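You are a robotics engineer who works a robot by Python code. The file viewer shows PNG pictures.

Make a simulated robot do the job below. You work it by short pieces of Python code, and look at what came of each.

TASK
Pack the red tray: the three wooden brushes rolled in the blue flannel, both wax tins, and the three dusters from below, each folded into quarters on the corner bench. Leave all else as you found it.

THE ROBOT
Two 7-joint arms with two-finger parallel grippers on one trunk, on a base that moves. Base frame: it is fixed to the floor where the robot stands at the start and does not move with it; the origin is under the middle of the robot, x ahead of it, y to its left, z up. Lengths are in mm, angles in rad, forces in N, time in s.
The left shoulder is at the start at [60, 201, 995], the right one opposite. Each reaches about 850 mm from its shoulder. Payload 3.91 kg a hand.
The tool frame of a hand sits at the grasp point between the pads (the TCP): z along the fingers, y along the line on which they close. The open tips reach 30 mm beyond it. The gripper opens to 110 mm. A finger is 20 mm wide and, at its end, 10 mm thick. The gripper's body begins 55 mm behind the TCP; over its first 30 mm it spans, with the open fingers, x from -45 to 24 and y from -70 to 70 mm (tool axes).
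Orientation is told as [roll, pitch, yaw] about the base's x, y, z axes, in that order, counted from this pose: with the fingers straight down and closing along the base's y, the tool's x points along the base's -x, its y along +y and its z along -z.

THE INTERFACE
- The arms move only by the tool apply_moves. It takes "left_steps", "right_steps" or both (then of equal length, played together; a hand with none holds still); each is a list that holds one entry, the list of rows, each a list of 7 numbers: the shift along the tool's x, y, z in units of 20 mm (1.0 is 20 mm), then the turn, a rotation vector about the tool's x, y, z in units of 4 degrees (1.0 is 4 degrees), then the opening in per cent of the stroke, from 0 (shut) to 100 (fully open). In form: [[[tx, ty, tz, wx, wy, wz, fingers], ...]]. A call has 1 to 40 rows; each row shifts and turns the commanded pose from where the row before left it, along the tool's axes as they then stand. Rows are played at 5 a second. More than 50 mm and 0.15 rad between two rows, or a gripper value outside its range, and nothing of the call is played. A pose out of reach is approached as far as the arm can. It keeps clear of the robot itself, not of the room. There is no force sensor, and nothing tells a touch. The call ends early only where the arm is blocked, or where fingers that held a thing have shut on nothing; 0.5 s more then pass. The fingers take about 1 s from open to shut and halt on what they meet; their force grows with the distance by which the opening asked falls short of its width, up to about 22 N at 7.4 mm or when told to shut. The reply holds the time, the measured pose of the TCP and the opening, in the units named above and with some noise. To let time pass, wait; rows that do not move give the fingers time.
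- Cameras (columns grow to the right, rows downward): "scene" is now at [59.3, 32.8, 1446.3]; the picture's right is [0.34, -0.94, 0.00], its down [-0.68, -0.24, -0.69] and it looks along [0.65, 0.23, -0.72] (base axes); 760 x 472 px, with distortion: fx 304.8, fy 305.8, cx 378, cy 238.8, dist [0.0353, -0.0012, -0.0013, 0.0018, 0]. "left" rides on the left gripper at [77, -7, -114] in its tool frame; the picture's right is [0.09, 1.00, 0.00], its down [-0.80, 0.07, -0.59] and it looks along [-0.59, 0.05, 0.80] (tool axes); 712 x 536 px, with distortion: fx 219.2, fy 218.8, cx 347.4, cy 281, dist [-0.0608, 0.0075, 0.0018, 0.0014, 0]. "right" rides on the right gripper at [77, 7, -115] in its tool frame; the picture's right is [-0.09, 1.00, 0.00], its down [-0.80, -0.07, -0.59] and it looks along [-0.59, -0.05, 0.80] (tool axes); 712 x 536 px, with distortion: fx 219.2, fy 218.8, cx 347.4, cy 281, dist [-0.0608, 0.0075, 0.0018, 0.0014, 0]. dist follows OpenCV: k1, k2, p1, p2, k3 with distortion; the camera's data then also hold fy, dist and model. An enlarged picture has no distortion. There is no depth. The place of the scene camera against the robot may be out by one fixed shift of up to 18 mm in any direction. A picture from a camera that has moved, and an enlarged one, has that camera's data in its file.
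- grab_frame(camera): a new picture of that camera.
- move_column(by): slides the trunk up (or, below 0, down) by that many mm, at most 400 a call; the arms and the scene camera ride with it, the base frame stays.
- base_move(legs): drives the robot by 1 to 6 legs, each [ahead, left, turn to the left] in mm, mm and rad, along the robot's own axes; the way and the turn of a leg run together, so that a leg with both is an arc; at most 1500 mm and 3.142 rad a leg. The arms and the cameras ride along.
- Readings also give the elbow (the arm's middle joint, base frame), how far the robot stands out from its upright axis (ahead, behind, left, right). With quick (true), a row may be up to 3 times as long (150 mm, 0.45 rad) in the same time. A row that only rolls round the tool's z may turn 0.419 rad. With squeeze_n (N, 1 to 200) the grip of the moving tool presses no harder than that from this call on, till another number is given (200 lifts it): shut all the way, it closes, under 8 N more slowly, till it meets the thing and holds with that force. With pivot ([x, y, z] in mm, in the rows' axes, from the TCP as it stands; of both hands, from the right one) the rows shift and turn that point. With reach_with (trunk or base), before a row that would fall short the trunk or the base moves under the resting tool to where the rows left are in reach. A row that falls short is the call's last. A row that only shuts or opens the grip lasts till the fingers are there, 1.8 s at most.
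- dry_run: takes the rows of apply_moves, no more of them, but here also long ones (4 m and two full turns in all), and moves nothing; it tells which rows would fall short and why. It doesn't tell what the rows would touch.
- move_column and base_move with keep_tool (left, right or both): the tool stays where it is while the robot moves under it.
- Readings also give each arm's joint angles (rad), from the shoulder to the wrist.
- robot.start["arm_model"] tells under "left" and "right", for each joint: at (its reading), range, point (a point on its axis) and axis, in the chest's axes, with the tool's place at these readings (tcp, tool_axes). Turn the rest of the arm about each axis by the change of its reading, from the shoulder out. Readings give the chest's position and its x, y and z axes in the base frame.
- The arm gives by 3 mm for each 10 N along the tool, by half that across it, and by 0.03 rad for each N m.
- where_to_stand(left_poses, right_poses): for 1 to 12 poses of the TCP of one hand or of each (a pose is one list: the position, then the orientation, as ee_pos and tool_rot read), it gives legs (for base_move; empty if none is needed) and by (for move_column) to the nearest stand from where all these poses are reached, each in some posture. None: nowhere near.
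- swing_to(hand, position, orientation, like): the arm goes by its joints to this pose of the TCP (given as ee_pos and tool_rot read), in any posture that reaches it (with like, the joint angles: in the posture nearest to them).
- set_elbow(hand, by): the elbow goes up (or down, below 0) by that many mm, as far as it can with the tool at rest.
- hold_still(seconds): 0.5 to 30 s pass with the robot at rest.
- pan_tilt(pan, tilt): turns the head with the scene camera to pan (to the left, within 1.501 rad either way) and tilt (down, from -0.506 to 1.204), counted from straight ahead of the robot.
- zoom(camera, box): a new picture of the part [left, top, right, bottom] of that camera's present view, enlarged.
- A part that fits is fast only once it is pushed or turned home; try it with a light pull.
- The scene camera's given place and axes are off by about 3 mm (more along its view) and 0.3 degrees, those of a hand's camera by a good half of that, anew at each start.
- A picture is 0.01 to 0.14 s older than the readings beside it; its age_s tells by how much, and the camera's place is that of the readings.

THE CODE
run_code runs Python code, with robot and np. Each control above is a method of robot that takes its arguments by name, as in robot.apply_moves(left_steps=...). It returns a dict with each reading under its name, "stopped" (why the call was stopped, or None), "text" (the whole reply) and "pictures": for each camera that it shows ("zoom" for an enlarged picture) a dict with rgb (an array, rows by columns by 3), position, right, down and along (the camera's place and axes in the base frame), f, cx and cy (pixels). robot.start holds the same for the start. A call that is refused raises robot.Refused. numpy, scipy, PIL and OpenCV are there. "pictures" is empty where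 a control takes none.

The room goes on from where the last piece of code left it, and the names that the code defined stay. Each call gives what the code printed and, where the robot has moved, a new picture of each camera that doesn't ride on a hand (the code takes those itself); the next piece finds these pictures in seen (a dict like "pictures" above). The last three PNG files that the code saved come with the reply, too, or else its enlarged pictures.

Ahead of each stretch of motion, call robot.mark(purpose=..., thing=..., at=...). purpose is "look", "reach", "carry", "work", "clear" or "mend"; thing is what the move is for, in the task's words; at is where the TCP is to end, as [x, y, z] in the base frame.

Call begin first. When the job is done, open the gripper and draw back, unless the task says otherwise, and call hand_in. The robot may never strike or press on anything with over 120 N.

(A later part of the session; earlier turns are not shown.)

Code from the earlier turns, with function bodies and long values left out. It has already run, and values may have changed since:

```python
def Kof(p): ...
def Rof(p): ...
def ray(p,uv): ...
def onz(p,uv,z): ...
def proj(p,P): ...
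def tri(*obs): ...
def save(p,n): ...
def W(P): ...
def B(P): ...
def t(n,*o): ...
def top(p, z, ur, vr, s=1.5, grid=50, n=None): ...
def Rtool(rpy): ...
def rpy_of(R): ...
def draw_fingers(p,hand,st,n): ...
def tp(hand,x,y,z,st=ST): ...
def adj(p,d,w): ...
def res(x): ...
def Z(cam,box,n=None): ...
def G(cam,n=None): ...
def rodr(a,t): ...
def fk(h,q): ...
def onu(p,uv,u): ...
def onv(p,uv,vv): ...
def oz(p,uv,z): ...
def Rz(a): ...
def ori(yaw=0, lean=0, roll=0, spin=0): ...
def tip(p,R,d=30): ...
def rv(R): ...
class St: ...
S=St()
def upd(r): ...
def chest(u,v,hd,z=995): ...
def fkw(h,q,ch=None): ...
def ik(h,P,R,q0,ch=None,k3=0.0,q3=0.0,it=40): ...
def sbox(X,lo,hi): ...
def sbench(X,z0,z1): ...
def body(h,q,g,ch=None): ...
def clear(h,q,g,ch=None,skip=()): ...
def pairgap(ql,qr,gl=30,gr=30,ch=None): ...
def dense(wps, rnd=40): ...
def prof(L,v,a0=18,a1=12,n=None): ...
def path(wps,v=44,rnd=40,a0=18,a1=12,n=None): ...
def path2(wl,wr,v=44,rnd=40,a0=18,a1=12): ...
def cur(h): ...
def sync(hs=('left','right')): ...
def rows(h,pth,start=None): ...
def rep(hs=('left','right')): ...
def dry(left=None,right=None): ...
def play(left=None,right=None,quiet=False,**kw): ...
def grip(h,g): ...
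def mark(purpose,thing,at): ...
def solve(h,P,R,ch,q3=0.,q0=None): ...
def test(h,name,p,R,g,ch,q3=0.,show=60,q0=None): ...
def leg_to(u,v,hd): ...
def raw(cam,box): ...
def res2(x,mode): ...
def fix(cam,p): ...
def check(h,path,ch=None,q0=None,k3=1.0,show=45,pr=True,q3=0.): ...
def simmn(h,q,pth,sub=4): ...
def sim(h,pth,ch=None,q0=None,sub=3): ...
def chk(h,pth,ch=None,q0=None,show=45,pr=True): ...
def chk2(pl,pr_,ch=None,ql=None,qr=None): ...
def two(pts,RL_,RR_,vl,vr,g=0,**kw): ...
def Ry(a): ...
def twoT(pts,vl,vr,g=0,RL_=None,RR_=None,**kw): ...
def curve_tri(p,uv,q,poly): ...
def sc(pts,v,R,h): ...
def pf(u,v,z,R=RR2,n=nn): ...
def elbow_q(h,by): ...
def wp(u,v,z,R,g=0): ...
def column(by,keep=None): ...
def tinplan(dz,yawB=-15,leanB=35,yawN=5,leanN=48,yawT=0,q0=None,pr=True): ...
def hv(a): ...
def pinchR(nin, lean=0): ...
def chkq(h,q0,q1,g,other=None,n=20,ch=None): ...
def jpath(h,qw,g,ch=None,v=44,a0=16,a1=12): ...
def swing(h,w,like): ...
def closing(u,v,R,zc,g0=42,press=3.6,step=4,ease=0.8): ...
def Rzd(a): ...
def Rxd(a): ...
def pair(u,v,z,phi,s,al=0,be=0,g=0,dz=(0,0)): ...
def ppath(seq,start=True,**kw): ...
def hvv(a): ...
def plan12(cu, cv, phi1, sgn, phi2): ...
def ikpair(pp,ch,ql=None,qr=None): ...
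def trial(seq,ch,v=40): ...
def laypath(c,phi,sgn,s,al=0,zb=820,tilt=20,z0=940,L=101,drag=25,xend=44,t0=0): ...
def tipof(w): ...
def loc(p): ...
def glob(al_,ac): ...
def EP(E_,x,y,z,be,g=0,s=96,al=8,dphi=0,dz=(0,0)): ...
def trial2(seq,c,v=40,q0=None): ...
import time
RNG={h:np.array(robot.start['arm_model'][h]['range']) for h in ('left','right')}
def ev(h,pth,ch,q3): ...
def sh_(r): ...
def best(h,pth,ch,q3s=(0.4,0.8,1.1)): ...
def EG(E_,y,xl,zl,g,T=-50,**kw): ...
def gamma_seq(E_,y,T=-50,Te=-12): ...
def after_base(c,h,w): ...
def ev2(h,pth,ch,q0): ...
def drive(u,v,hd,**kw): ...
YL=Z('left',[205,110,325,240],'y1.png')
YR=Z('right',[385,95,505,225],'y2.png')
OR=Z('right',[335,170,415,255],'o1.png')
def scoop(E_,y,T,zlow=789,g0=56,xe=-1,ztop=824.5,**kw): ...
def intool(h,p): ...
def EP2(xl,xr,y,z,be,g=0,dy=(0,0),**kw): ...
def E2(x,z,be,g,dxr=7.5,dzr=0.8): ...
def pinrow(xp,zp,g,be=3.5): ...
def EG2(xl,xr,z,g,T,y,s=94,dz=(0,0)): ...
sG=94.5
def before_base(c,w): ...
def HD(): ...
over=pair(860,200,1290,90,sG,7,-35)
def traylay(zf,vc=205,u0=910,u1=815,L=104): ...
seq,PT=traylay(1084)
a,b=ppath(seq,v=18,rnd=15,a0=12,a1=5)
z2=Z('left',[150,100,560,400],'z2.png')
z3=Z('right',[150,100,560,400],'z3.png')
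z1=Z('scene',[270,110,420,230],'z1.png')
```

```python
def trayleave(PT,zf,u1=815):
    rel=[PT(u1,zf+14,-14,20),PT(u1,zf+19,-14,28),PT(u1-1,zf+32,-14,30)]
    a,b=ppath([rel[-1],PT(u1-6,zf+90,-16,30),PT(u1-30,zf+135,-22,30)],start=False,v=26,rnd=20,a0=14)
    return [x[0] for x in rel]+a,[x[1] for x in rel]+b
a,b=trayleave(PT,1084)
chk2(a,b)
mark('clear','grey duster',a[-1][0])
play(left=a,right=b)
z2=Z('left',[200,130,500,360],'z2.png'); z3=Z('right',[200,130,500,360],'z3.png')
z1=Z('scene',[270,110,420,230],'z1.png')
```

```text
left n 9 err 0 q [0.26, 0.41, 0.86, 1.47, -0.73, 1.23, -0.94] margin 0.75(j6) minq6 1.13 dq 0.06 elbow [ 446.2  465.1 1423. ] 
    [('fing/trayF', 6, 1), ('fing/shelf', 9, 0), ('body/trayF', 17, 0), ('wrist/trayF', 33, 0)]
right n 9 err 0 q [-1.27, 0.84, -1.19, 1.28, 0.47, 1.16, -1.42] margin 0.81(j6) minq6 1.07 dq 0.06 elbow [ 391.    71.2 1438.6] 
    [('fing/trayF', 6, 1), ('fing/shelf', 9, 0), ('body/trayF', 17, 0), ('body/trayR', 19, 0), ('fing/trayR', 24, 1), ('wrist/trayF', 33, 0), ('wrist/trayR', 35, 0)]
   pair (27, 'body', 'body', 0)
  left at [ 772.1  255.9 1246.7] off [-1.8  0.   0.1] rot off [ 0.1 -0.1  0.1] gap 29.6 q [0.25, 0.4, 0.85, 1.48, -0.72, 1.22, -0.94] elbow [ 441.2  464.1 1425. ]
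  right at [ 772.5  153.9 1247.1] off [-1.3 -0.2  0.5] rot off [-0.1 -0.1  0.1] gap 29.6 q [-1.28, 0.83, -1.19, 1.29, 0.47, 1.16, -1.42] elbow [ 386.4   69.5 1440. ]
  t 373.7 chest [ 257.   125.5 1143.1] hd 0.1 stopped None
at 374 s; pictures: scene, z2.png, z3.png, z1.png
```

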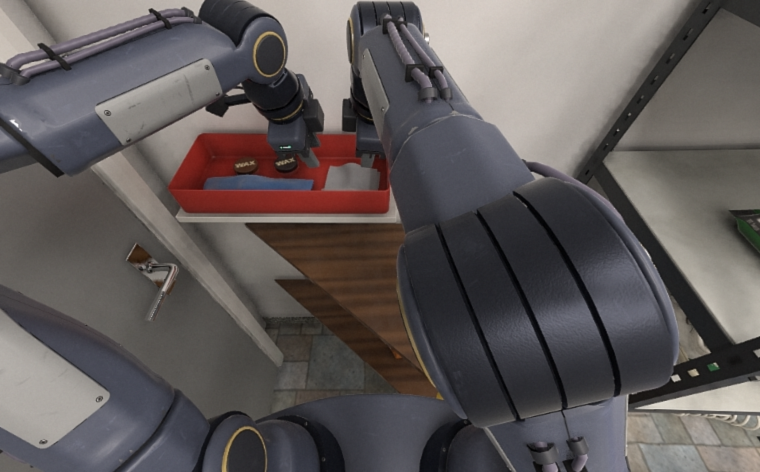

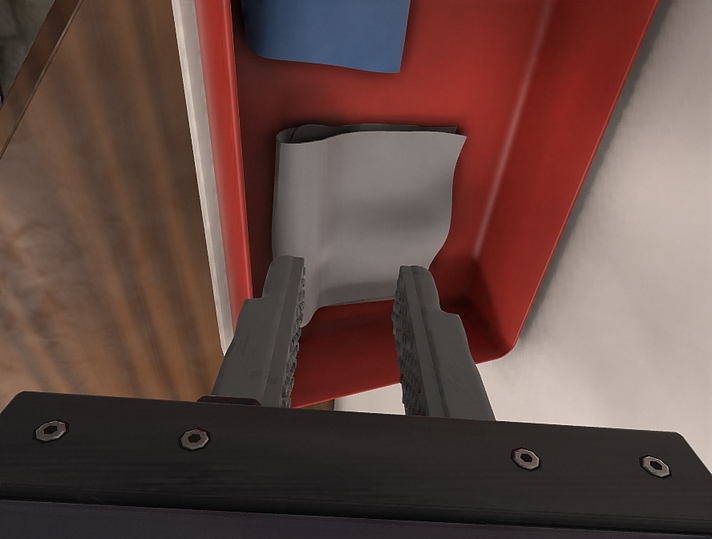

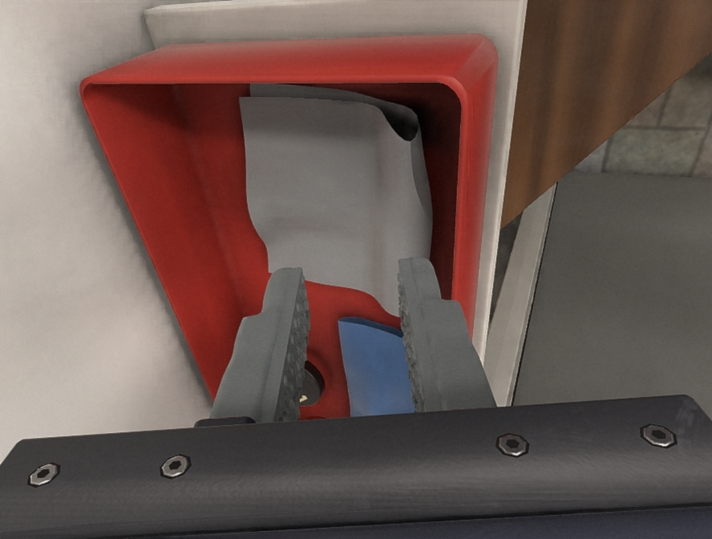

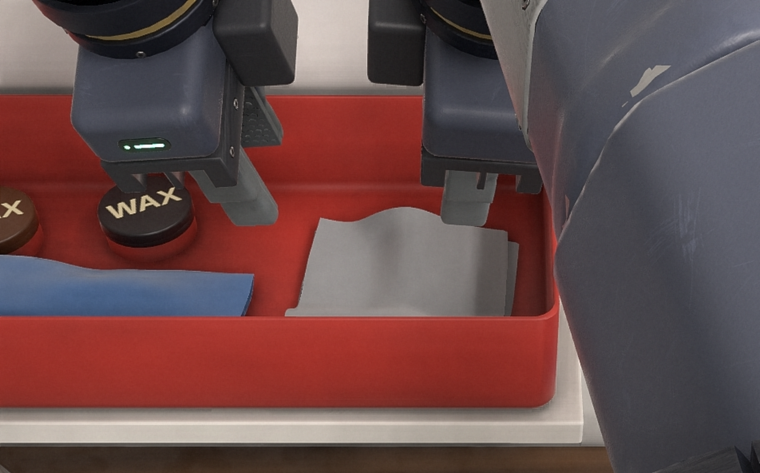

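```python
for uv in [(477,171),(430,177),(380,183),(487,250),(487,320),(380,50),(187,205)]: print(uv,oz(OR,uv,460.5))
print('yellow')
t('flat corner',(YL,(217,33)),(YR,(344,471)))
t('c2',(YL,(364,418)),(YR,(372,61)))
for uv in [(207,100),(200,170),(206,235),(260,57),(330,105)]: print(uv,oz(YL,uv,461))
print(clear('left',np.array(S.q['left']),30))
print(ori(18,20))
top(OR,460.5,(620,860),(-120,120),2.5,n='t1.png')
```

```text
(477, 171) [661.5 -45.1 460.5]
(430, 177) [686.7 -35.9 460.5]
(380, 183) [715.7 -25.5 460.5]
(487, 250) [653.5 -13.1 460.5]
(487, 320) [650.8  18.8 460.5]
(380, 50) [716.5 -82.  460.5]
(187, 205) [854.6  23.9 460.5]
yellow
flat corner [518.  -59.6 463. ] [0.1 0.1]
c2 [ 548.1 -238.5  465. ] [0.2 0.2]
(207, 100) [507.3 -82.3 461. ]
(200, 170) [ 496.  -107.2  461. ]
(206, 235) [ 490.4 -132.6  461. ]
(260, 57) [535.3 -68.5 461. ]
(330, 105) [564.7 -87.9 461. ]
{('upper', 'wall'): np.float64(452.69147871766677), ('upper', 'bench'): np.float64(409.65903353643165), ('upper', 'low'): np.float64(705.1125520913133), ('upper', 'shelf'): np.float64(363.7909665922504), ('upper', 'trayF'): np.float64(342.3712168769591), ('upper', 'trayB'): np.float64(507.1400096653575), ('upper', 'trayR'): np.float64(422.91641016295756), ('upper', 'trayL'): np.float64(360.9933167573665), ('upper', 'door'): np.float64(88.38254709077967), ('upper', 'handle'): np.float64(245.48764878887897), ('upper', 'rack'): np.float64(654.4787337649519), ('fore', 'wall'): np.float64(207.14484444200514), ('fore', 'bench'): np.float64(562.2394616423466), ('fore', 'low'): np.float64(923.6321092767954), ('fore', 'shelf'): np.float64(303.37724882171307), ('fore', 'trayF'): np.float64(238.03843046318286), ('fore', 'trayB'): np.float64(322.8180974361571), ('fore', 'trayR'): np.float64(279.640853831746),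 ('fore', 'trayL'): np.float64(324.2901284970368), ('fore', 'door'): np.float64(94.38254709077967), ('fore', 'handle'): np.float64(346.25452718315665), ('fore', 'rack'): np.float64(602.3374552860471), ('wrist', 'wall'): np.float64(175.6287533526788), ('wrist', 'bench'): np.float64(478.5822078007973), ('wrist', 'low'): np.float64(840.0822078007973), ('wrist', 'shelf'): np.float64(216.1332276840808), ('wrist', 'trayF'): np.float64(149.44803123514626), ('wrist', 'trayB'): np.float64(239.18527949611405), ('wrist', 'trayR'): np.float64(199.50177056240298), ('wrist', 'trayL'): np.float64(291.41024853020605), ('wrist', 'door'): np.float64(266.3078350655102), ('wrist', 'handle'): np.float64(366.33397590278923), ('wrist', 'rack'): np.float64(594.9053579769519), ('body', 'wall'): np.float64(140.5037324252578), ('body', 'bench'): np.float64(451.2344714344522), ('body', 'low'): np.float64(812.4385189244272), ('body', 'shelf'): np.float64(197.74334592548556), ('body', 'trayF'): np.float64(137.0535689441803), ('body', 'trayB'): np.float64(212.5700539354558), ('body', 'trayR'): np.float64(176.68323089668425), ('body', 'trayL'): np.float64(294.8144717663367), ('body', 'door'): np.float64(303.82638954042676), ('body', 'handle'): np.float64(346.53741134311105), ('body', 'rack'): np.float64(594.0142066788073), ('cam', 'wall'): np.float64(197.62119277040665), ('cam', 'bench'): np.float64(500.18367523733264), ('cam', 'low'): np.float64(861.2188689420097), ('cam', 'shelf'): np.float64(236.51407629600544), ('cam', 'trayF'): np.float64(169.78349575802469), ('cam', 'trayB'): np.float64(259.7187053291705), ('cam', 'trayR'): np.float64(275.8191507537499), ('cam', 'trayL'): np.float64(251.33066844929402), ('cam', 'door'): np.float64(219.83550695106385), ('cam', 'handle'): np.float64(339.5184761049965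), ('cam', 'rack'): np.float64(680.489901724379), ('fing', 'wall'): np.float64(149.6197637112224), ('fing', 'bench'): np.float64(389.32117016609436), ('fing', 'low'): np.float64(750.8211701660944), ('fing', 'shelf'): np.float64(125.82117016609436), ('fing', 'trayF'): np.float64(57.828647183918775), ('fing', 'trayB'): np.float64(155.79276528592217), ('fing', 'trayR'): np.float64(136.92007049490766), ('fing', 'trayL'): np.float64(289.94440303677936), ('fing', 'door'): np.float64(324.4193039082054), ('fing', 'handle'): np.float64(339.2781750767094), ('fing', 'rack'): np.float64(618.0280085045808)}
[[-0.9 -0.3  0.3]
 [-0.3  1.   0.1]
 [-0.3  0.  -0.9]]
at 374 s; pictures: t1.png
```

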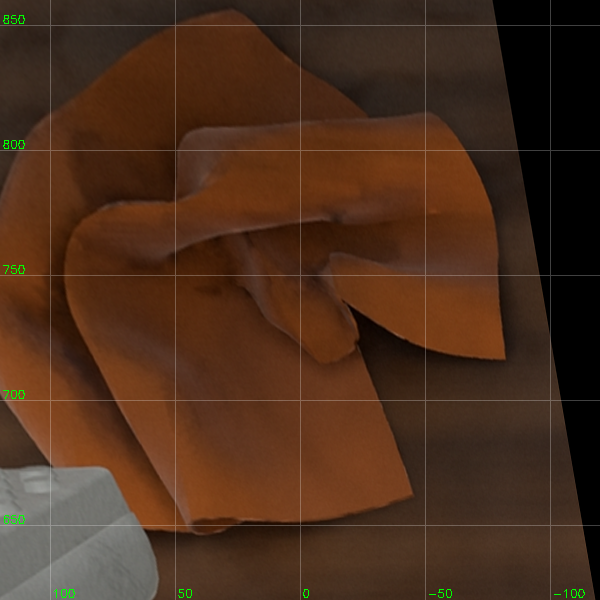

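```python
def search(h,p,yaws,leans,stands,q3s,g=42,topn=12):
    out=[]
    for c in stands:
        ch=chest(*c)
        for yaw in yaws:
            for le in leans:
                R_=ori(yaw,le); P_=tip(np.array(p,float),R_)
                for q3 in q3s:
                    q0=np.array([0.2,1.2,q3,1.3,-1.2*np.sign(q3),1.3,0.0])
                    q0[6]=0
                    try: q,e_=solve(h,P_,R_,ch,q3,q0)
                    except Exception as ex: continue
                    if e_>1: continue
                    cl={k:v for k,v in clear(h,q,g,ch).items() if k!=('fing','low')}
                    k=min(cl,key=cl.get); mg=np.minimum(q-RNG[h][:,0],RNG[h][:,1]-q).min()
                    out.append((round(cl[k]),k,round(float(mg),2),c,yaw,le,q3,np.round(q,2).tolist()))
    return out
oc=np.array([661.5,-45.1])
p1=oc+27*hvv(107)+12*hvv(19); p2=oc+27*hvv(19)+12*hvv(107)
t0=time.time()
st=[(196,39,0,z) for z in (560,643)]+[(255,125,0,z) for z in (560,643)]
res=search('left',(*p1,462),[18],[0,10,20],st,[0.8,1.2,1.5,1.8])+search('left',(*p2,462),[-72],[0,10,20],st,[0.8,1.2,1.5,1.8])
for le in (0,10,20):
    rr=sorted([r for r in res if r[5]==le and r[2]>0.12],key=lambda r:-r[0])[:5]
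    for r in rr: print(r)
print(time.time()-t0)
```

```text
(44, ('fore', 'bench'), 0.37, (196, 39, 0, 560), 18, 0, 1.2, [-0.0, 1.2, 1.2, 1.38, -1.23, 1.64, 1.57])
(44, ('fore', 'bench'), 0.14, (196, 39, 0, 560), 18, 0, 1.5, [0.05, 1.41, 1.5, 1.38, -1.49, 1.87, 1.62])
(44, ('fore', 'bench'), 0.44, (196, 39, 0, 643), 18, 0, 1.2, [0.08, 1.37, 1.2, 1.45, -1.41, 1.57, 1.63])
(44, ('fore', 'bench'), 0.17, (196, 39, 0, 643), 18, 0, 1.5, [0.13, 1.61, 1.5, 1.45, -1.69, 1.83, 1.63])
(44, ('fore', 'bench'), 0.37, (255, 125, 0, 560), 18, 0, 1.2, [-0.21, 1.28, 1.2, 1.35, -1.23, 1.64, 1.77])
(48, ('fore', 'bench'), 0.38, (196, 39, 0, 560), 18, 10, 1.2, [-0.02, 1.18, 1.2, 1.5, -1.37, 1.62, 1.69])
(48, ('fore', 'bench'), 0.13, (196, 39, 0, 643), 18, 10, 1.5, [0.12, 1.64, 1.5, 1.57, -1.86, 1.88, 1.71])
(48, ('fore', 'bench'), 0.34, (255, 125, 0, 560), 18, 10, 1.2, [-0.25, 1.27, 1.2, 1.43, -1.37, 1.66, 1.88])
(48, ('fore', 'bench'), 0.56, (196, 39, 0, 560), -72, 10, 1.2, [0.08, 1.17, 1.2, 1.43, -1.21, 1.45, -0.03])
(48, ('fore', 'bench'), 0.32, (196, 39, 0, 560), -72, 10, 1.5, [0.13, 1.39, 1.5, 1.43, -1.48, 1.69, 0.02])
(58, ('fore', 'bench'), 0.28, (255, 125, 0, 560), 18, 20, 1.2, [-0.29, 1.29, 1.2, 1.51, -1.53, 1.72, 1.98])
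(58, ('fore', 'bench'), 0.78, (196, 39, 0, 560), -72, 20, 1.2, [0.19, 1.11, 1.2, 1.56, -1.19, 1.22, -0.04])
(58, ('fore', 'bench'), 0.52, (196, 39, 0, 560), -72, 20, 1.5, [0.25, 1.36, 1.5, 1.56, -1.46, 1.49, 0.03])
(58, ('fore', 'bench'), 0.22, (196, 39, 0, 560), -72, 20, 1.8, [0.23, 1.63, 1.8, 1.56, -1.74, 1.79, 0.02])
(58, ('fore', 'bench'), 0.47, (196, 39, 0, 643), -72, 20, 1.5, [0.33, 1.59, 1.5, 1.63, -1.7, 1.49, 0.03])
2.3163630962371826
at 374 s; pictures: none, as the robot has not moved
```

```python
res=search('left',(*p1,462),[18],[0,5],[(196,39,0,z) for z in (690,743)],[1.0,1.2,1.35,1.5])
for r in sorted(res,key=lambda r:-r[0])[:6]: print(r)
def ride(w,c0,c1):
    A=Rzd(c1[2]-c0[2]); return (np.array([c1[0],c1[1],c1[3]])+A@(w[0]-np.array([c0[0],c0[1],c0[3]])),A@w[1],w[2])
def colcheck(h,q,g,c,z0,z1):
    worst={}
    for z in np.linspace(z0,z1,21):
        for k,v in clear(h,q,g,chest(c[0],c[1],c[2],z)).items():
            if k not in worst or v<worst[k][0]: worst[k]=(round(v),round(z))
    return sorted([(k,v) for k,v in worst.items() if v[0]<60],key=lambda x:x[1][0])
SS=(196,39,0,1143); now=(S.c[0],S.c[1],HD(),S.c[2])
l0=ride(cur('left'),now,SS); r0=ride(cur('right'),now,SS)
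for D_ in [(600,310),(560,260),(520,215)]:
  for yaw in (-20,18):
    print('--',D_,yaw)
    pa=path([l0,wp(D_[0]+30,D_[1]-20,1150,ori((yaw-60)/2,10),36),wp(*D_,1000,ori(yaw),42)],v=44)
    chk('left',pa,chest(*SS),np.array(S.q['left']),show=30); q1=S.qs[-1]
    print(colcheck('left',q1,42,SS,1143,643))
    pb=path([wp(*D_,500,ori(yaw),42),wp(p1[0]-60,p1[1]+120,488,ori(18),42),wp(*p1,485,ori(18),42),wp(*p1,462,ori(18),42)],v=40)
    chk('left',pb,chest(196,39,0,643),q1,show=30)
```

```text
(45, ('fore', 'bench'), 0.3, (196, 39, 0, 690), 18, 5, 1.35, [0.15, 1.62, 1.35, 1.53, -1.76, 1.7, 1.69])
(45, ('fore', 'bench'), 0.16, (196, 39, 0, 690), 18, 5, 1.5, [0.17, 1.75, 1.5, 1.53, -1.91, 1.84, 1.65])
(45, ('fore', 'bench'), 0.3, (196, 39, 0, 743), 18, 5, 1.35, [0.21, 1.76, 1.35, 1.52, -1.91, 1.69, 1.66])
(45, ('fore', 'bench'), 0.16, (196, 39, 0, 743), 18, 5, 1.5, [0.23, 1.9, 1.5, 1.52, -2.07, 1.83, 1.6])
(44, ('fore', 'bench'), 0.32, (196, 39, 0, 690), 18, 0, 1.35, [0.16, 1.61, 1.35, 1.47, -1.67, 1.69, 1.64])
(44, ('fore', 'bench'), 0.19, (196, 39, 0, 690), 18, 0, 1.5, [0.18, 1.73, 1.5, 1.47, -1.82, 1.82, 1.61])
-- (600, 310) -20
left n 13 err 0 q [0.51, 0.38, 0.49, 1.95, -0.67, 0.95, 0.03] margin 0.70(j4) minq6 0.95 dq 0.15 elbow [ 365.   404.4 1417.1] 
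    []
[(('body', 'bench'), (46, 818)), (('fore', 'bench'), (57, 718))]
left n 12 err 0 q [-0.32, 0.99, 0.38, 1.45, -0.71, 1.07, 1.34] margin 0.68(j4) minq6 0.94 dq 0.22 elbow [523.5 218.6 847.3] 
    [('fore/bench', -47, 10), ('fing/low', 4, 11), ('wrist/bench', 20, 4)]
-- (600, 310) 18
left n 17 err 0 q [0.44, 0.37, 0.41, 1.95, -0.63, 0.93, 0.67] margin 0.70(j4) minq6 0.93 dq 0.15 elbow [ 365.4  396.6 1421.5] 
    []
[(('body', 'bench'), (29, 868)), (('fore', 'bench'), (57, 718))]
left n 11 err 0 q [-0.29, 1.0, 0.42, 1.45, -0.75, 1.09, 1.36] margin 0.68(j4) minq6 0.93 dq 0.13 elbow [527.4 223.9 842.5] 
    [('fore/bench', -45, 9), ('fing/low', 4, 10), ('wrist/bench', 20, 4)]
-- (560, 260) -20
left n 13 err 0 q [0.43, 0.33, 0.55, 2.12, -0.68, 0.9, 0.22] margin 0.54(j4) minq6 0.90 dq 0.17 elbow [ 353.8  392.2 1428.2] 
    []
[(('body', 'bench'), (45, 818)), (('fore', 'bench'), (56, 718))]
left n 12 err 0 q [-0.3, 1.0, 0.41, 1.45, -0.73, 1.08, 1.35] margin 0.54(j4) minq6 0.91 dq 0.19 elbow [525.8 221.7 844.6] 
    [('fore/bench', -45, 10), ('fing/low', 4, 11), ('wrist/bench', 20, 4)]
-- (560, 260) 18
left n 17 err 0 q [0.38, 0.32, 0.48, 2.12, -0.66, 0.89, 0.86] margin 0.54(j4) minq6 0.89 dq 0.17 elbow [ 353.2  386.  1431.7] 
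    []
[(('body', 'bench'), (28, 818)), (('fore', 'bench'), (56, 718))]
left n 10 err 0 q [-0.27, 1.01, 0.46, 1.45, -0.78, 1.1, 1.38] margin 0.55(j4) minq6 0.90 dq 0.13 elbow [530.5 228.1 838.5] 
    [('fore/bench', -43, 7), ('fing/low', 4, 9), ('wrist/bench', 20, 3)]
-- (520, 215) -20
left n 13 err 0 q [0.35, 0.3, 0.62, 2.25, -0.69, 0.87, 0.42] margin 0.40(j4) minq6 0.87 dq 0.19 elbow [ 348.7  382.1 1435.1] 
    []
[(('body', 'bench'), (47, 818)), (('fore', 'bench'), (58, 718))]
left n 12 err 0 q [-0.29, 1.01, 0.43, 1.45, -0.76, 1.09, 1.37] margin 0.43(j4) minq6 0.88 dq 0.16 elbow [528.2 224.9 841.6] 
    [('fore/bench', -45, 9), ('fing/low', 4, 11), ('wrist/bench', 20, 4)]
-- (520, 215) 18
left n 17 err 0 q [0.3, 0.29, 0.56, 2.25, -0.67, 0.86, 1.07] margin 0.40(j4) minq6 0.86 dq 0.18 elbow [ 347.2  377.  1438. ] 
    []
[(('body', 'bench'), (30, 868)), (('fore', 'bench'), (58, 718))]
left n 10 err 0 q [-0.25, 1.02, 0.49, 1.45, -0.81, 1.12, 1.4] margin 0.44(j4) minq6 0.88 dq 0.12 elbow [533.6 232.1 834.3] 
    [('fore/bench', -44, 7), ('fing/low', 4, 9), ('wrist/bench', 20, 3)]
at 374 s; pictures: none, as the robot has not moved
```

```python
SS=(196,20,0,1143); chS=chest(*SS)
def keepcheck(h,w,q0,c,z0,z1):
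    q=np.array(q0); worst={}; mg=9; q6=9
    for z in np.linspace(z0,z1,26):
        ch=chest(c[0],c[1],c[2],z); c_,e_=chk(h,[w],ch,q,pr=False); q=np.array(S.qs[-1])
        mg=min(mg,np.minimum(q-RNG[h][:,0],RNG[h][:,1]-q).min()); q6=min(q6,q[5])
        for k,v in clear(h,q,w[2],ch).items():
            if k not in worst or v<worst[k][0]: worst[k]=(round(v),round(z))
    print('keep',h,'err',round(e_,1),'mg',round(mg,2),'q6',round(q6,2),np.round(q,2),sorted([(k,v) for k,v in worst.items() if v[0]<50],key=lambda x:x[1][0]))
    return q
for D_,q3 in [((505,175),1.25),((490,160),1.35)]:
    wD=wp(*D_,1005,ori(-40),42)
    qD,e_=solve('left',wD[0],wD[1],chS,q3,np.array([0.6,0.8,q3,2.0,-1.2,1.4,0.2])); print('D',D_,np.round(qD,2),e_)
    print(chkq('left',np.array(S.q['left']),qD,36,other=np.array(S.q['right']),ch=chS))
    print(colcheck('left',qD,42,SS,1143,643))
    pb=path([wp(*D_,505,ori(-40),42),wp(D_[0]+25,D_[1]-25,486,ori(-30),42),wp(p1[0]-50,p1[1]+50,486,ori(10),42),wp(*p1,485,ori(18),42),wp(*p1,462,ori(18),42)],v=40,rnd=20)
    chk('left',pb,chest(SS[0],SS[1],0,643),qD,show=45)
wR=wp(560,-45,925,ori(85,72),50)
for q3 in (-0.35,0.1):
    qW,e_=solve('right',wR[0],wR[1],chS,q3,np.array([-0.02,0.55,-0.35,1.86,1.12,1.33,-2.43])); print('W',np.round(qW,2),e_)
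    print(chkq('right',np.array(S.q['right']),qW,36,other=np.array(S.q['left']),ch=chS))
    q=keepcheck('right',wR,qW,SS,1143,643); q=keepcheck('right',wR,q,SS,643,1043)
```

```text
D (505, 175) [ 0.7  0.6  1.2  2.3 -0.9  1.1  0.4] 2.670254862771593e-13
swing [('fing/trayF', 48, 4)] (25, 'body', 'body', 2)
[[721.0, 145.0, 1220.0], [696.0, 147.0, 1174.0], [667.0, 150.0, 1132.0], [633.0, 155.0, 1095.0], [597.0, 160.0, 1063.0], [559.0, 166.0, 1035.0], [519.0, 173.0, 1012.0]]
None
[(('fore', 'bench'), (44, 693)), (('wrist', 'bench'), (48, 693)), (('body', 'bench'), (52, 868))]
left n 12 err 0 q [-0.06, 1.08, 0.76, 1.5, -1.03, 1.24, 1.49] margin 0.39(j4) minq6 1.12 dq 0.15 elbow [552.7 257.5 798.6] 
    [('fore/bench', -28, 9), ('fing/low', 4, 11), ('wrist/bench', 24, 6)]
D (490, 160) [ 0.7  0.7  1.4  2.3 -1.   1.2  0.6] 9.691372299690677e-14
swing [('fing/trayF', 49, 3)] (18, 'wrist', 'body', 6)
[[721.0, 145.0, 1220.0], [692.0, 142.0, 1170.0], [659.0, 141.0, 1126.0], [622.0, 142.0, 1089.0], [583.0, 146.0, 1058.0], [543.0, 151.0, 1032.0], [503.0, 157.0, 1011.0]]
None
[(('fore', 'bench'), (46, 693)), (('wrist', 'bench'), (50, 693)), (('body', 'bench'), (54, 868))]
left n 12 err 0 q [-0.02, 1.12, 0.83, 1.5, -1.09, 1.28, 1.52] margin 0.36(j4) minq6 1.19 dq 0.13 elbow [558.4 264.4 785.1] 
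    [('fore/bench', -21, 9), ('fing/low', 4, 11), ('wrist/bench', 24, 6)]
W [ 0.4  0.9  0.   2.1  1.1  0.9 -3. ] 10.325428701971418
swing [('upper/rack', -42, 19), ('fore/rack', -36, 19), ('cam/bench', 48, 19)] (27, 'body', 'body', 0)
[[721.0, 50.0, 1221.0], [722.0, 8.0, 1110.0], [696.0, -25.0, 1020.0], [657.0, -44.0, 956.0], [616.0, -51.0, 920.0], [584.0, -48.0, 909.0], [564.0, -45.0, 918.0]]
None
keep right err 0.0 mg 0.02 q6 0.89 [ 0.2 -0.1  0.3  1.6  0.9  1.4 -1.4] [(('upper', 'rack'), (-58, 1143)), (('fore', 'rack'), (-52, 1143)), (('cam', 'bench'), (48, 643))]
keep right err 0.0 mg 0.27 q6 0.97 [ 0.4  0.6  0.1  2.2  1.1  1.  -2.7] [(('upper', 'rack'), (-32, 1043)), (('fore', 'rack'), (-26, 1043)), (('cam', 'bench'), (48, 1043))]
W [ 0.5  0.9  0.1  2.1  1.1  0.9 -3. ] 3.175998976974908e-13
swing [('upper/rack', -60, 19), ('fore/rack', -54, 19), ('cam/bench', 48, 19)] (27, 'body', 'body', 0)
[[721.0, 50.0, 1221.0], [724.0, 7.0, 1106.0], [698.0, -28.0, 1013.0], [657.0, -47.0, 948.0], [615.0, -52.0, 912.0], [582.0, -49.0, 903.0], [563.0, -45.0, 917.0]]
None
keep right err 0.0 mg 0.02 q6 0.89 [ 0.2 -0.1  0.3  1.6  0.9  1.4 -1.4] [(('upper', 'rack'), (-60, 1143)), (('fore', 'rack'), (-54, 1143)), (('cam', 'bench'), (48, 643))]
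keep right err 0.0 mg 0.27 q6 0.97 [ 0.4  0.6  0.1  2.2  1.1  1.  -2.7] [(('upper', 'rack'), (-33, 1043)), (('fore', 'rack'), (-27, 1043)), (('cam', 'bench'), (48, 1043))]
at 374 s; pictures: none, as the robot has not moved
```

```python
l0=ride(cur('left'),now,SS); r0=ride(cur('right'),now,SS)
D_=(505,175)
wR=wp(560,-45,1025,ori(85,70),50)
pa,pb=path2([l0,wp(630,165,1140,ori(-62,12),36),wp(*D_,1005,ori(-40),42)],[r0,wp(650,-20,1150,ori(88,35),40),wR],v=40)
print(len(pa)); chk2(pa,pb,chS,np.array(S.q['left']),np.array(S.q['right']))
chk('left',pa,chS,np.array(S.q['left']),pr=False); qD=S.qs[-1]
chk('right',pb,chS,np.array(S.q['right']),pr=False); qW=S.qs[-1]
print(colcheck('left',qD,42,SS,1143,643))
print(colcheck('right',qW,50,SS,1143,1043))
wR2=wp(560,-45,925,ori(85,70),50)
q=keepcheck('right',wR2,qW,SS,1043,643); qlowR=q.copy(); q=keepcheck('right',wR2,q,SS,643,1043)
chL=chest(SS[0],SS[1],0,643)
E1=wp(530,110,486,ori(-25),42)
pc=path([wp(*D_,505,ori(-40),42),wp(512,160,488,ori(-36),42),E1],v=40,rnd=10)
chk('left',pc,chL,qD); qE=S.qs[-1]
for q3 in (1.3,1.5,1.7):
    q2,e_=solve('left',E1[0],E1[1],chL,q3,qE)
    print('q3',q3,np.round(q2,2))
    pd=path([E1,wp(p1[0]-50,p1[1]+50,486,ori(10),42),wp(*p1,485,ori(18),42),wp(*p1,462,ori(18),42)],v=40,rnd=20)
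    chk('left',[E1],chL,q2); chk('left',pd,chL,q2)
```

```text
12
left n 12 err 0 q [0.28, 0.29, 0.64, 2.28, -0.67, 0.88, 0.15] margin 0.37(j4) minq6 0.88 dq 0.15 elbow [ 347.  356. 1439.] 
    []
right n 12 err 0 q [-0.28, 0.71, -0.71, 2.18, 1.33, 1.38, -2.89] margin 0.12(j7) minq6 1.15 dq 0.24 elbow [ 467.3 -213.3 1404.1] 
    []
   pair (35, 'body', 'body', 0)
[(('fore', 'bench'), (44, 693)), (('wrist', 'bench'), (48, 693)), (('body', 'bench'), (52, 868))]
[(('cam', 'bench'), (54, 1043)), (('fore', 'rack'), (58, 1043))]
keep right err 0.0 mg 0.12 q6 1.26 [-0.8 -0.1 -0.6  1.5  0.8  1.4 -1.3] [(('fore', 'rack'), (40, 723))]
keep right err 0.0 mg 0.12 q6 1.26 [-0.3  0.7 -0.7  2.2  1.3  1.4 -2.9] [(('fore', 'rack'), (40, 659))]
left n 4 err 0 q [0.02, 0.51, 0.55, 2.16, -0.77, 0.88, 0.66] margin 0.38(j4) minq6 0.86 dq 0.20 elbow [420.4 324.7 919. ] 
    [('fore/bench', 27, 3), ('wrist/bench', 33, 3), ('fing/low', 34, 3)]
q3 1.3 [ 0.5  1.   1.3  2.2 -1.2  1.4  1. ]
left n 1 err 0 q [0.52, 0.97, 1.3, 2.16, -1.21, 1.4, 1.03] margin 0.49(j4) minq6 1.40 dq 0.00 elbow [497.4 415.6 774.7] 
    [('fore/bench', 29, 0), ('wrist/bench', 33, 0), ('fing/low', 34, 0)]
left n 10 err 0 q [0.06, 1.22, 1.02, 1.5, -1.25, 1.42, 1.58] margin 0.52(j4) minq6 1.40 dq 0.13 elbow [571.8 278.5 745. ] 
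    [('fore/bench', 0, 7), ('fing/low', 4, 9), ('wrist/bench', 24, 4)]
q3 1.5 [ 0.6  1.2  1.5  2.2 -1.3  1.7  1.1]
left n 1 err 0 q [0.57, 1.25, 1.5, 2.16, -1.34, 1.68, 1.12] margin 0.32(j6) minq6 1.68 dq 0.00 elbow [524.3 419.9 685.6] 
    [('fore/bench', 29, 0), ('wrist/bench', 33, 0), ('fing/low', 34, 0)]
left n 10 err 0 q [0.15, 1.4, 1.27, 1.5, -1.46, 1.62, 1.62] margin 0.33(j6) minq6 1.62 dq 0.13 elbow [584.2 285.6 680.9] 
    [('fing/low', 4, 9), ('fore/bench', 20, 4), ('wrist/bench', 24, 4)]
q3 1.7 [ 0.6  1.5  1.7  2.2 -1.5  2.   1.2]
left n 1 err 0 q [0.57, 1.53, 1.68, 2.16, -1.46, 1.99, 1.17] margin 0.02(j6) minq6 1.99 dq 0.00 elbow [539.9 395.2 594.8] 
    [('fore/bench', 29, 0), ('wrist/bench', 33, 0), ('fing/low', 34, 0)]
left n 10 err 0 q [0.18, 1.61, 1.52, 1.5, -1.69, 1.85, 1.62] margin 0.03(j6) minq6 1.85 dq 0.13 elbow [586.8 274.1 610.5] 
    [('fing/low', 4, 9), ('fore/bench', 20, 4), ('wrist/bench', 24, 4)]
at 374 s; pictures: none, as the robot has not moved
```

```python
mark('reach','orange duster',l0[0])
r_=drive(196,20,0)
wR=wp(610,-45,1025,ori(82,68),50)
pa,pb=path2([cur('left'),wp(630,165,1140,ori(-62,12),36),wp(*D_,1005,ori(-40),42)],[cur('right'),wp(670,-20,1150,ori(88,35),40),wR],v=40)
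res_=chk2(pa,pb); dry(left=pa,right=pb)
if res_[0]>20 and res_[1]<1:
    mark('reach','orange duster',pa[-1][0])
    play(left=pa,right=pb)
```

```text
left at [ 713.   148.4 1246.9] off [0. 0. 0.] rot off [0. 0. 0.] gap 29.6 q [0.25, 0.4, 0.85, 1.48, -0.72, 1.22, -0.94] elbow [ 382.4  357.4 1425. ]
  right at [ 713.    47.  1247.7] off [0. 0. 0.] rot off [0. 0. 0.] gap 29.6 q [-1.28, 0.83, -1.19, 1.29, 0.47, 1.16, -1.42] elbow [ 327.6  -37.2 1440. ]
  t 375.3 chest [ 197.7   19.3 1143.1] hd -0.1 stopped None
left n 12 err 0 q [0.28, 0.28, 0.64, 2.29, -0.67, 0.88, 0.15] margin 0.37(j4) minq6 0.88 dq 0.15 elbow [ 346.9  355.4 1439.5] 
    []
right n 12 err 0 q [-0.29, 0.73, -0.68, 2.07, 1.38, 1.33, -2.76] margin 0.24(j7) minq6 1.15 dq 0.21 elbow [ 472.9 -208.6 1401.5] 
    []
   pair (35, 'body', 'body', 0)
dry: every row is in reach
  left at [ 505.3  175.8 1034.7] off [ 0.3  0.8 -0.3] rot off [0.2 0.  0. ] gap 41.8 q [0.26, 0.27, 0.62, 2.29, -0.66, 0.87, 0.15] elbow [ 344.1  353.6 1441. ]
  right at [ 606.9  -72.9 1035.5] off [ 0.8 -0.4 -0.7] rot off [ 0.1  0.  -0.2] gap 49.8 q [-0.28, 0.73, -0.67, 2.07, 1.38, 1.32, -2.76] elbow [ 472.  -211.3 1402. ]
  t 378.8 chest [ 197.9   18.8 1143.3] hd -0.0 stopped None
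at 379 s; pictures: scene
```

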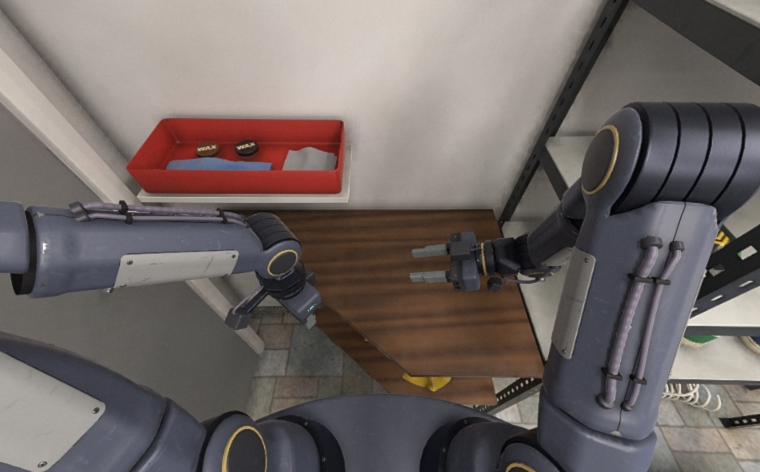

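```python
SS=(S.c[0],S.c[1],0,1143)
print(colcheck('left',np.array(S.q['left']),42,SS,1143,643))
wR2=wp(610,-45,925,ori(82,68),50)
q=keepcheck('right',wR2,np.array(S.q['right']),SS,1043,643)
mark('reach','orange duster',(505,175,535))
column(-100); sync()
column(-400,'right'); sync()
pl=G('left','l0.png')
```

```text
[(('fore', 'bench'), (45, 693)), (('wrist', 'bench'), (49, 693)), (('body', 'bench'), (53, 868))]
keep right err 0.0 mg 0.24 q6 1.27 [-0.8  0.1 -0.7  1.4  0.8  1.4 -1.4] []
  left at [505.1 175.8 935. ] off [0.1 0.8 0. ] rot off [ 0.1 -0.1  0. ] gap 41.8 q [0.29, 0.28, 0.65, 2.29, -0.67, 0.88, 0.16] elbow [ 345.1  356.4 1340. ]
  right at [607.2 -72.1 936. ] off [ 1.1  0.4 -0.2] rot off [ 0.1  0.  -0.1] gap 49.8 q [-0.29, 0.73, -0.68, 2.07, 1.38, 1.33, -2.76] elbow [ 472.  -208.2 1302. ]
  t 380.6 chest [ 197.6   18.8 1043. ] hd -0.0 stopped None
  left at [505.3 175.2 534.9] off [ 0.2 -0.6 -0.1] rot off [0.1 0.1 0. ] gap 41.8 q [0.28, 0.28, 0.65, 2.29, -0.67, 0.88, 0.16] elbow [347.  355.8 940. ]
  right at [607.4 -73.  936. ] off [ 0.2 -0.8  0. ] rot off [0. 0. 0.] gap 49.8 q [-0.88, 0.07, -0.78, 1.4, 0.86, 1.44, -1.35] elbow [ 271.5 -281.2  967. ]
  t 387.0 chest [196.8  18.6 643.5] hd -0.0 stopped None
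at 387 s; pictures: scene, l0.png
```

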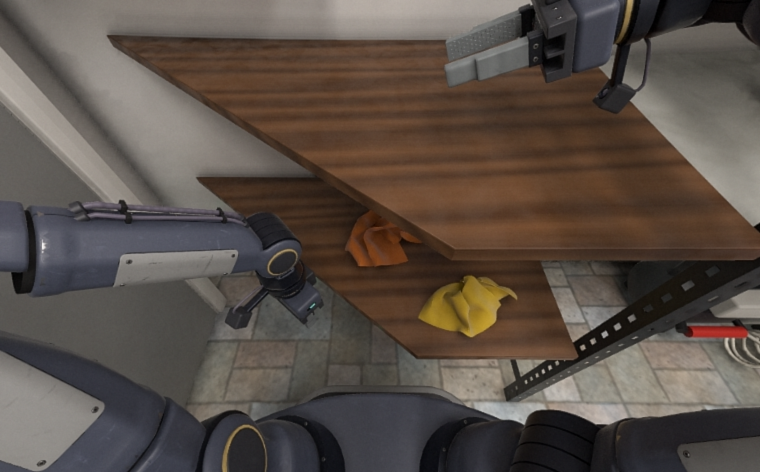

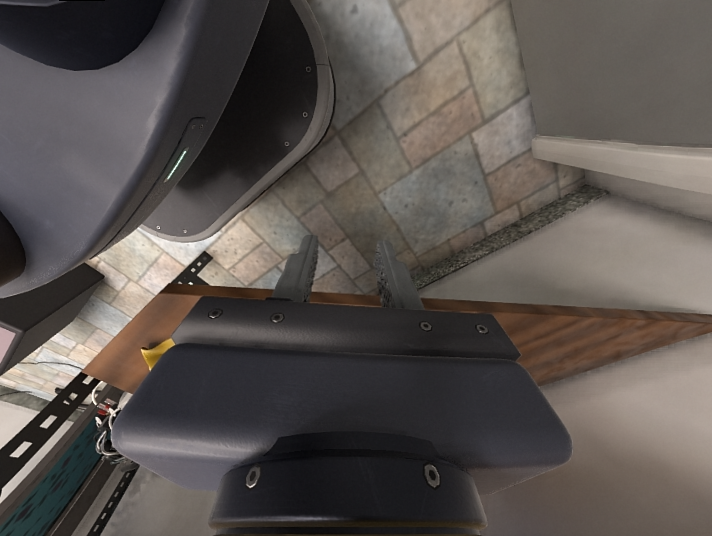

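```python
OS=Z('scene',[335,200,435,280],'o1.png'); YS=Z('scene',[410,265,530,345],'y1.png')
for by in (-200,-225,-250):
    q=elbow_q('left',by); q=q[0] if isinstance(q,tuple) else q
    print(by,np.round(q,2))
    pd=path([cur('left'),wp(525,130,481,ori(-28),42),wp(600,15,481,ori(8),42),wp(*p1,481,ori(18),42)],v=40,rnd=30)
    chk('left',[cur('left')],None,q,show=70); chk('left',pd,None,q)
```

```text
-200 [ 0.8  1.   1.6  2.3 -1.2  1.6  0.7]
left n 1 err 0 q [0.84, 1.01, 1.59, 2.28, -1.19, 1.58, 0.68] margin 0.37(j4) minq6 1.58 dq 0.00 elbow [446.8 481.  739. ] 
    [('fore/bench', 58, 0), ('wrist/bench', 62, 0)]
left n 11 err 0 q [0.1, 1.26, 1.14, 1.49, -1.3, 1.52, 1.59] margin 0.38(j4) minq6 1.49 dq 0.15 elbow [575.8 283.3 731. ] 
    [('fore/bench', 16, 9), ('fing/low', 23, 10), ('wrist/bench', 29, 7)]
-225 [ 0.8  1.1  1.6  2.3 -1.2  1.6  0.7]
left n 1 err 0 q [0.84, 1.09, 1.63, 2.28, -1.22, 1.65, 0.71] margin 0.35(j6) minq6 1.65 dq 0.00 elbow [456.3 481.7 714.6] 
    [('fore/bench', 58, 0), ('wrist/bench', 62, 0)]
left n 11 err 0 q [0.12, 1.3, 1.2, 1.49, -1.36, 1.58, 1.61] margin 0.37(j6) minq6 1.56 dq 0.14 elbow [579.5 284.7 714.6] 
    [('fing/low', 23, 10), ('fore/bench', 24, 7), ('wrist/bench', 29, 7)]
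-250 [ 0.8  1.2  1.7  2.3 -1.2  1.7  0.8]
left n 1 err 0 q [0.83, 1.17, 1.68, 2.28, -1.24, 1.74, 0.74] margin 0.27(j6) minq6 1.74 dq 0.00 elbow [465.8 479.8 689. ] 
    [('fore/bench', 58, 0), ('wrist/bench', 62, 0)]
left n 11 err 0 q [0.13, 1.36, 1.27, 1.49, -1.42, 1.63, 1.62] margin 0.29(j6) minq6 1.62 dq 0.14 elbow [582.9 285.1 696.6] 
    [('fing/low', 23, 10), ('fore/bench', 25, 7), ('wrist/bench', 29, 7)]
at 387 s; pictures: o1.png, y1.png
```

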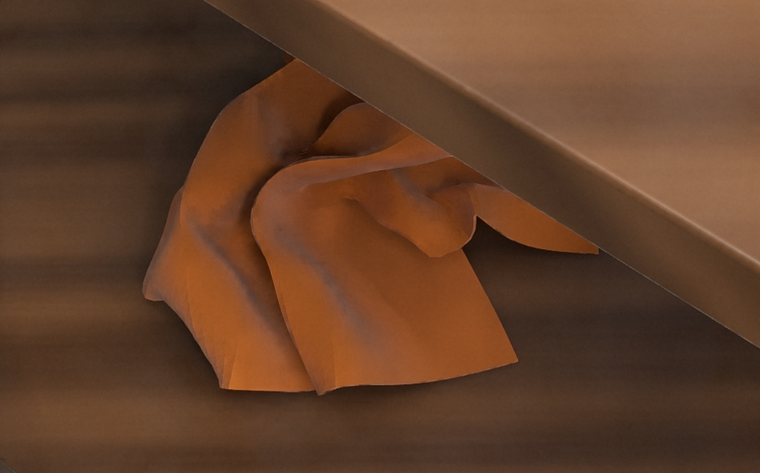

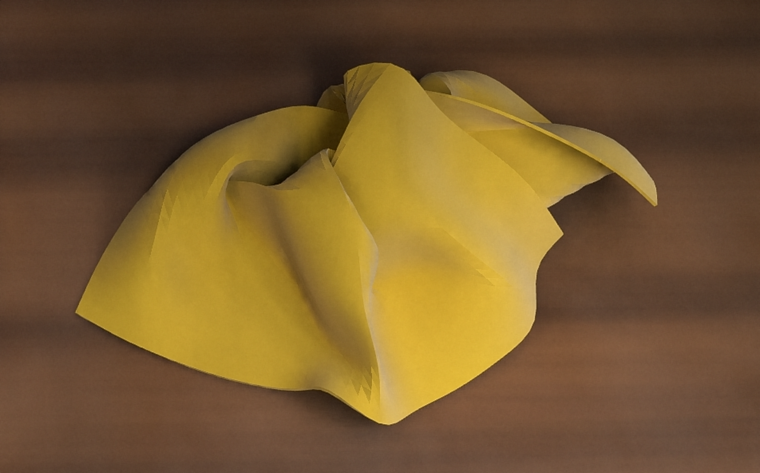

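```python
oc3=t('corner',(OS,(517,361)),(OR,(477,171)))
t('pleat',(OS,(320,393)),(OR,(491,372)))
print(oz(OS,(517,361),461),oz(OS,(465,253),461),oz(OS,(440,379),463))
mark('reach','orange duster',(*p1,511))
upd(robot.set_elbow(hand='left',by=-230)); sync(); rep(('left',))
pd=path([cur('left'),wp(525,130,481,ori(-28),42),wp(600,12,481,ori(8),42),wp(*p1,483,ori(18),42)],v=40,rnd=30)
r_=chk('left',pd); dry(left=pd); print(r_)
```

```text
corner [661.7 -45.  460.4] [0.1 0.1]
pleat [638.1  34.4 472.1] [0.5 0.5]
[661.4 -45.  461. ] [715.6 -26.  461. ] [651.3 -13.5 463. ]
  left at [504.9 175.7 534.4] off [0. 0. 0.] rot off [0. 0. 0.] gap 41.8 q [0.84, 1.08, 1.64, 2.29, -1.21, 1.65, 0.72] elbow [455.3 483.6 716. ]
  t 389.1 chest [197.   18.9 642.8] hd -0.0 stopped None
left n 11 err 0 q [0.11, 1.3, 1.2, 1.49, -1.35, 1.57, 1.61] margin 0.38(j6) minq6 1.55 dq 0.14 elbow [579.1 284.6 716.9] 
    [('fore/bench', 23, 8), ('fing/low', 23, 4), ('wrist/bench', 27, 10)]
dry: every row is in reach
(np.float64(22.792483194986517), np.float64(0.02757802696131409))
at 389 s; pictures: scene
```

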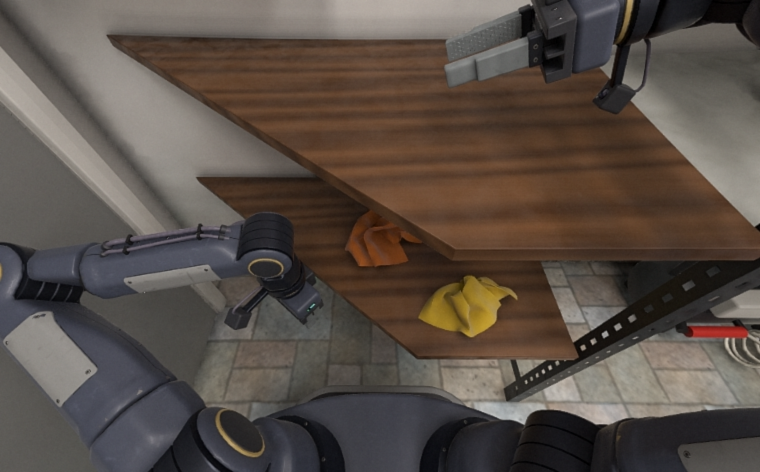

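```python
rep()
oc=np.array([661.6,-45.0])
p1=oc+28*hvv(108)+13*hvv(19); print(p1)
if np.linalg.norm(S.P['left']-np.array([504.9,175.7,534.4]))<5:
    pd=path([cur('left'),wp(525,130,481,ori(-28),42),wp(600,10,481,ori(8),42),wp(*p1,482,ori(18),42)],v=40,rnd=30)
    r_=chk('left',pd)
    if r_[0]>18 and r_[1]<1:
        mark('reach','orange duster',pd[-1][0])
        play(left=pd)
        z2=Z('left',[220,170,480,365],'z2.png'); z1=Z('scene',[335,200,435,280],'z1.png')
```

```text
left at [504.9 175.7 534.4] off [0. 0. 0.] rot off [0. 0. 0.] gap 41.8 q [0.84, 1.08, 1.64, 2.29, -1.21, 1.65, 0.72] elbow [455.3 483.6 716. ]
  right at [607.5 -72.7 935.3] off [0. 0. 0.] rot off [0. 0. 0.] gap 49.8 q [-0.88, 0.07, -0.77, 1.4, 0.86, 1.44, -1.35] elbow [ 271.5 -281.2  966. ]
  t 389.1 chest [197.   18.9 642.8] hd -0.0 stopped None
[665.2 -14.1]
left n 11 err 0 q [0.12, 1.3, 1.2, 1.49, -1.35, 1.57, 1.6] margin 0.38(j6) minq6 1.55 dq 0.14 elbow [579.  285.7 716.4] 
    [('fing/low', 23, 4), ('fore/bench', 23, 7), ('wrist/bench', 28, 10)]
  left at [665.7 -14.3 511.5] off [ 0.5 -0.1 -0.5] rot off [ 0.4  0.1 -0.1] gap 41.8 q [0.11, 1.29, 1.19, 1.49, -1.35, 1.57, 1.61] elbow [579.5 284.6 719. ]
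  t 391.7 chest [197.2  18.4 643.3] hd -0.0 stopped None
at 392 s; pictures: scene, z2.png, z1.png
```

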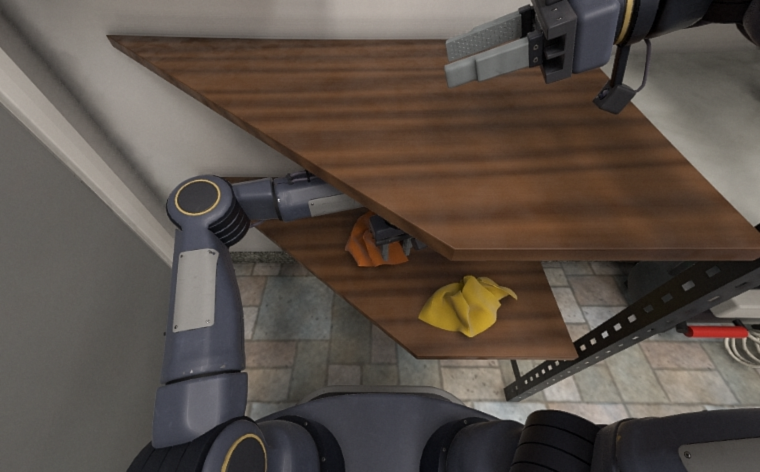

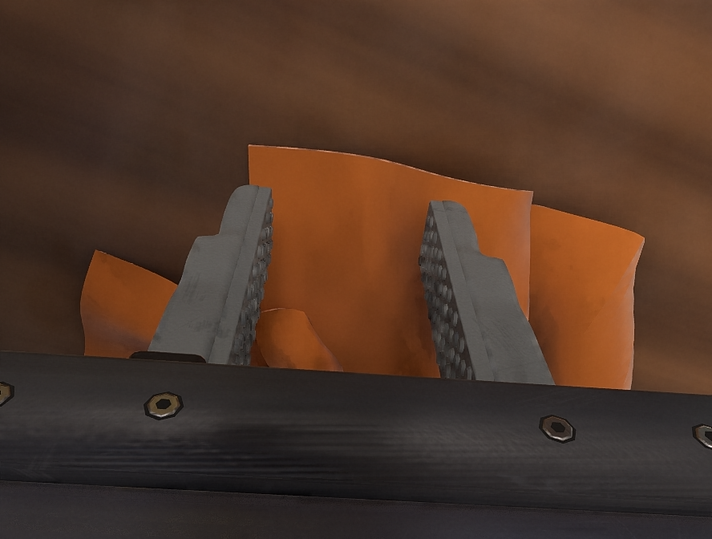

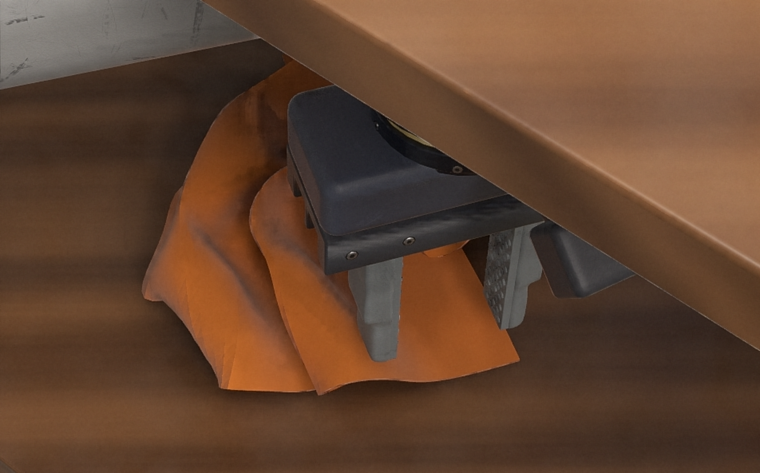

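```python
p1b=p1+2.5*hvv(108)+1*hvv(18); R1_=ori(18)
pa=path([cur('left'),wp(*p1b,472,R1_,42),wp(*p1b,458.1,R1_,42)],v=12,rnd=5,a0=8,a1=4)
cl=closing(*p1b,R1_,461.7,press=3.6)
mark('work','orange duster',(*p1b,491))
play(left=pa+[pa[-1]]+cl[:5])
z2=Z('left',[250,190,450,340],'z2.png'); z1=Z('scene',[360,225,430,280],'z1.png')
```

```text
left at [665.8 -12.5 491.6] off [ 0.4 -1.1  3.5] rot off [ 0.1 -0.2  0.2] gap 22.0 q [0.13, 1.32, 1.17, 1.52, -1.38, 1.54, 1.62] elbow [580.8 288.4 708. ]
  t 394.1 chest [197.   18.4 643.8] hd -0.1 stopped None
at 394 s; pictures: scene, z2.png, z1.png
```

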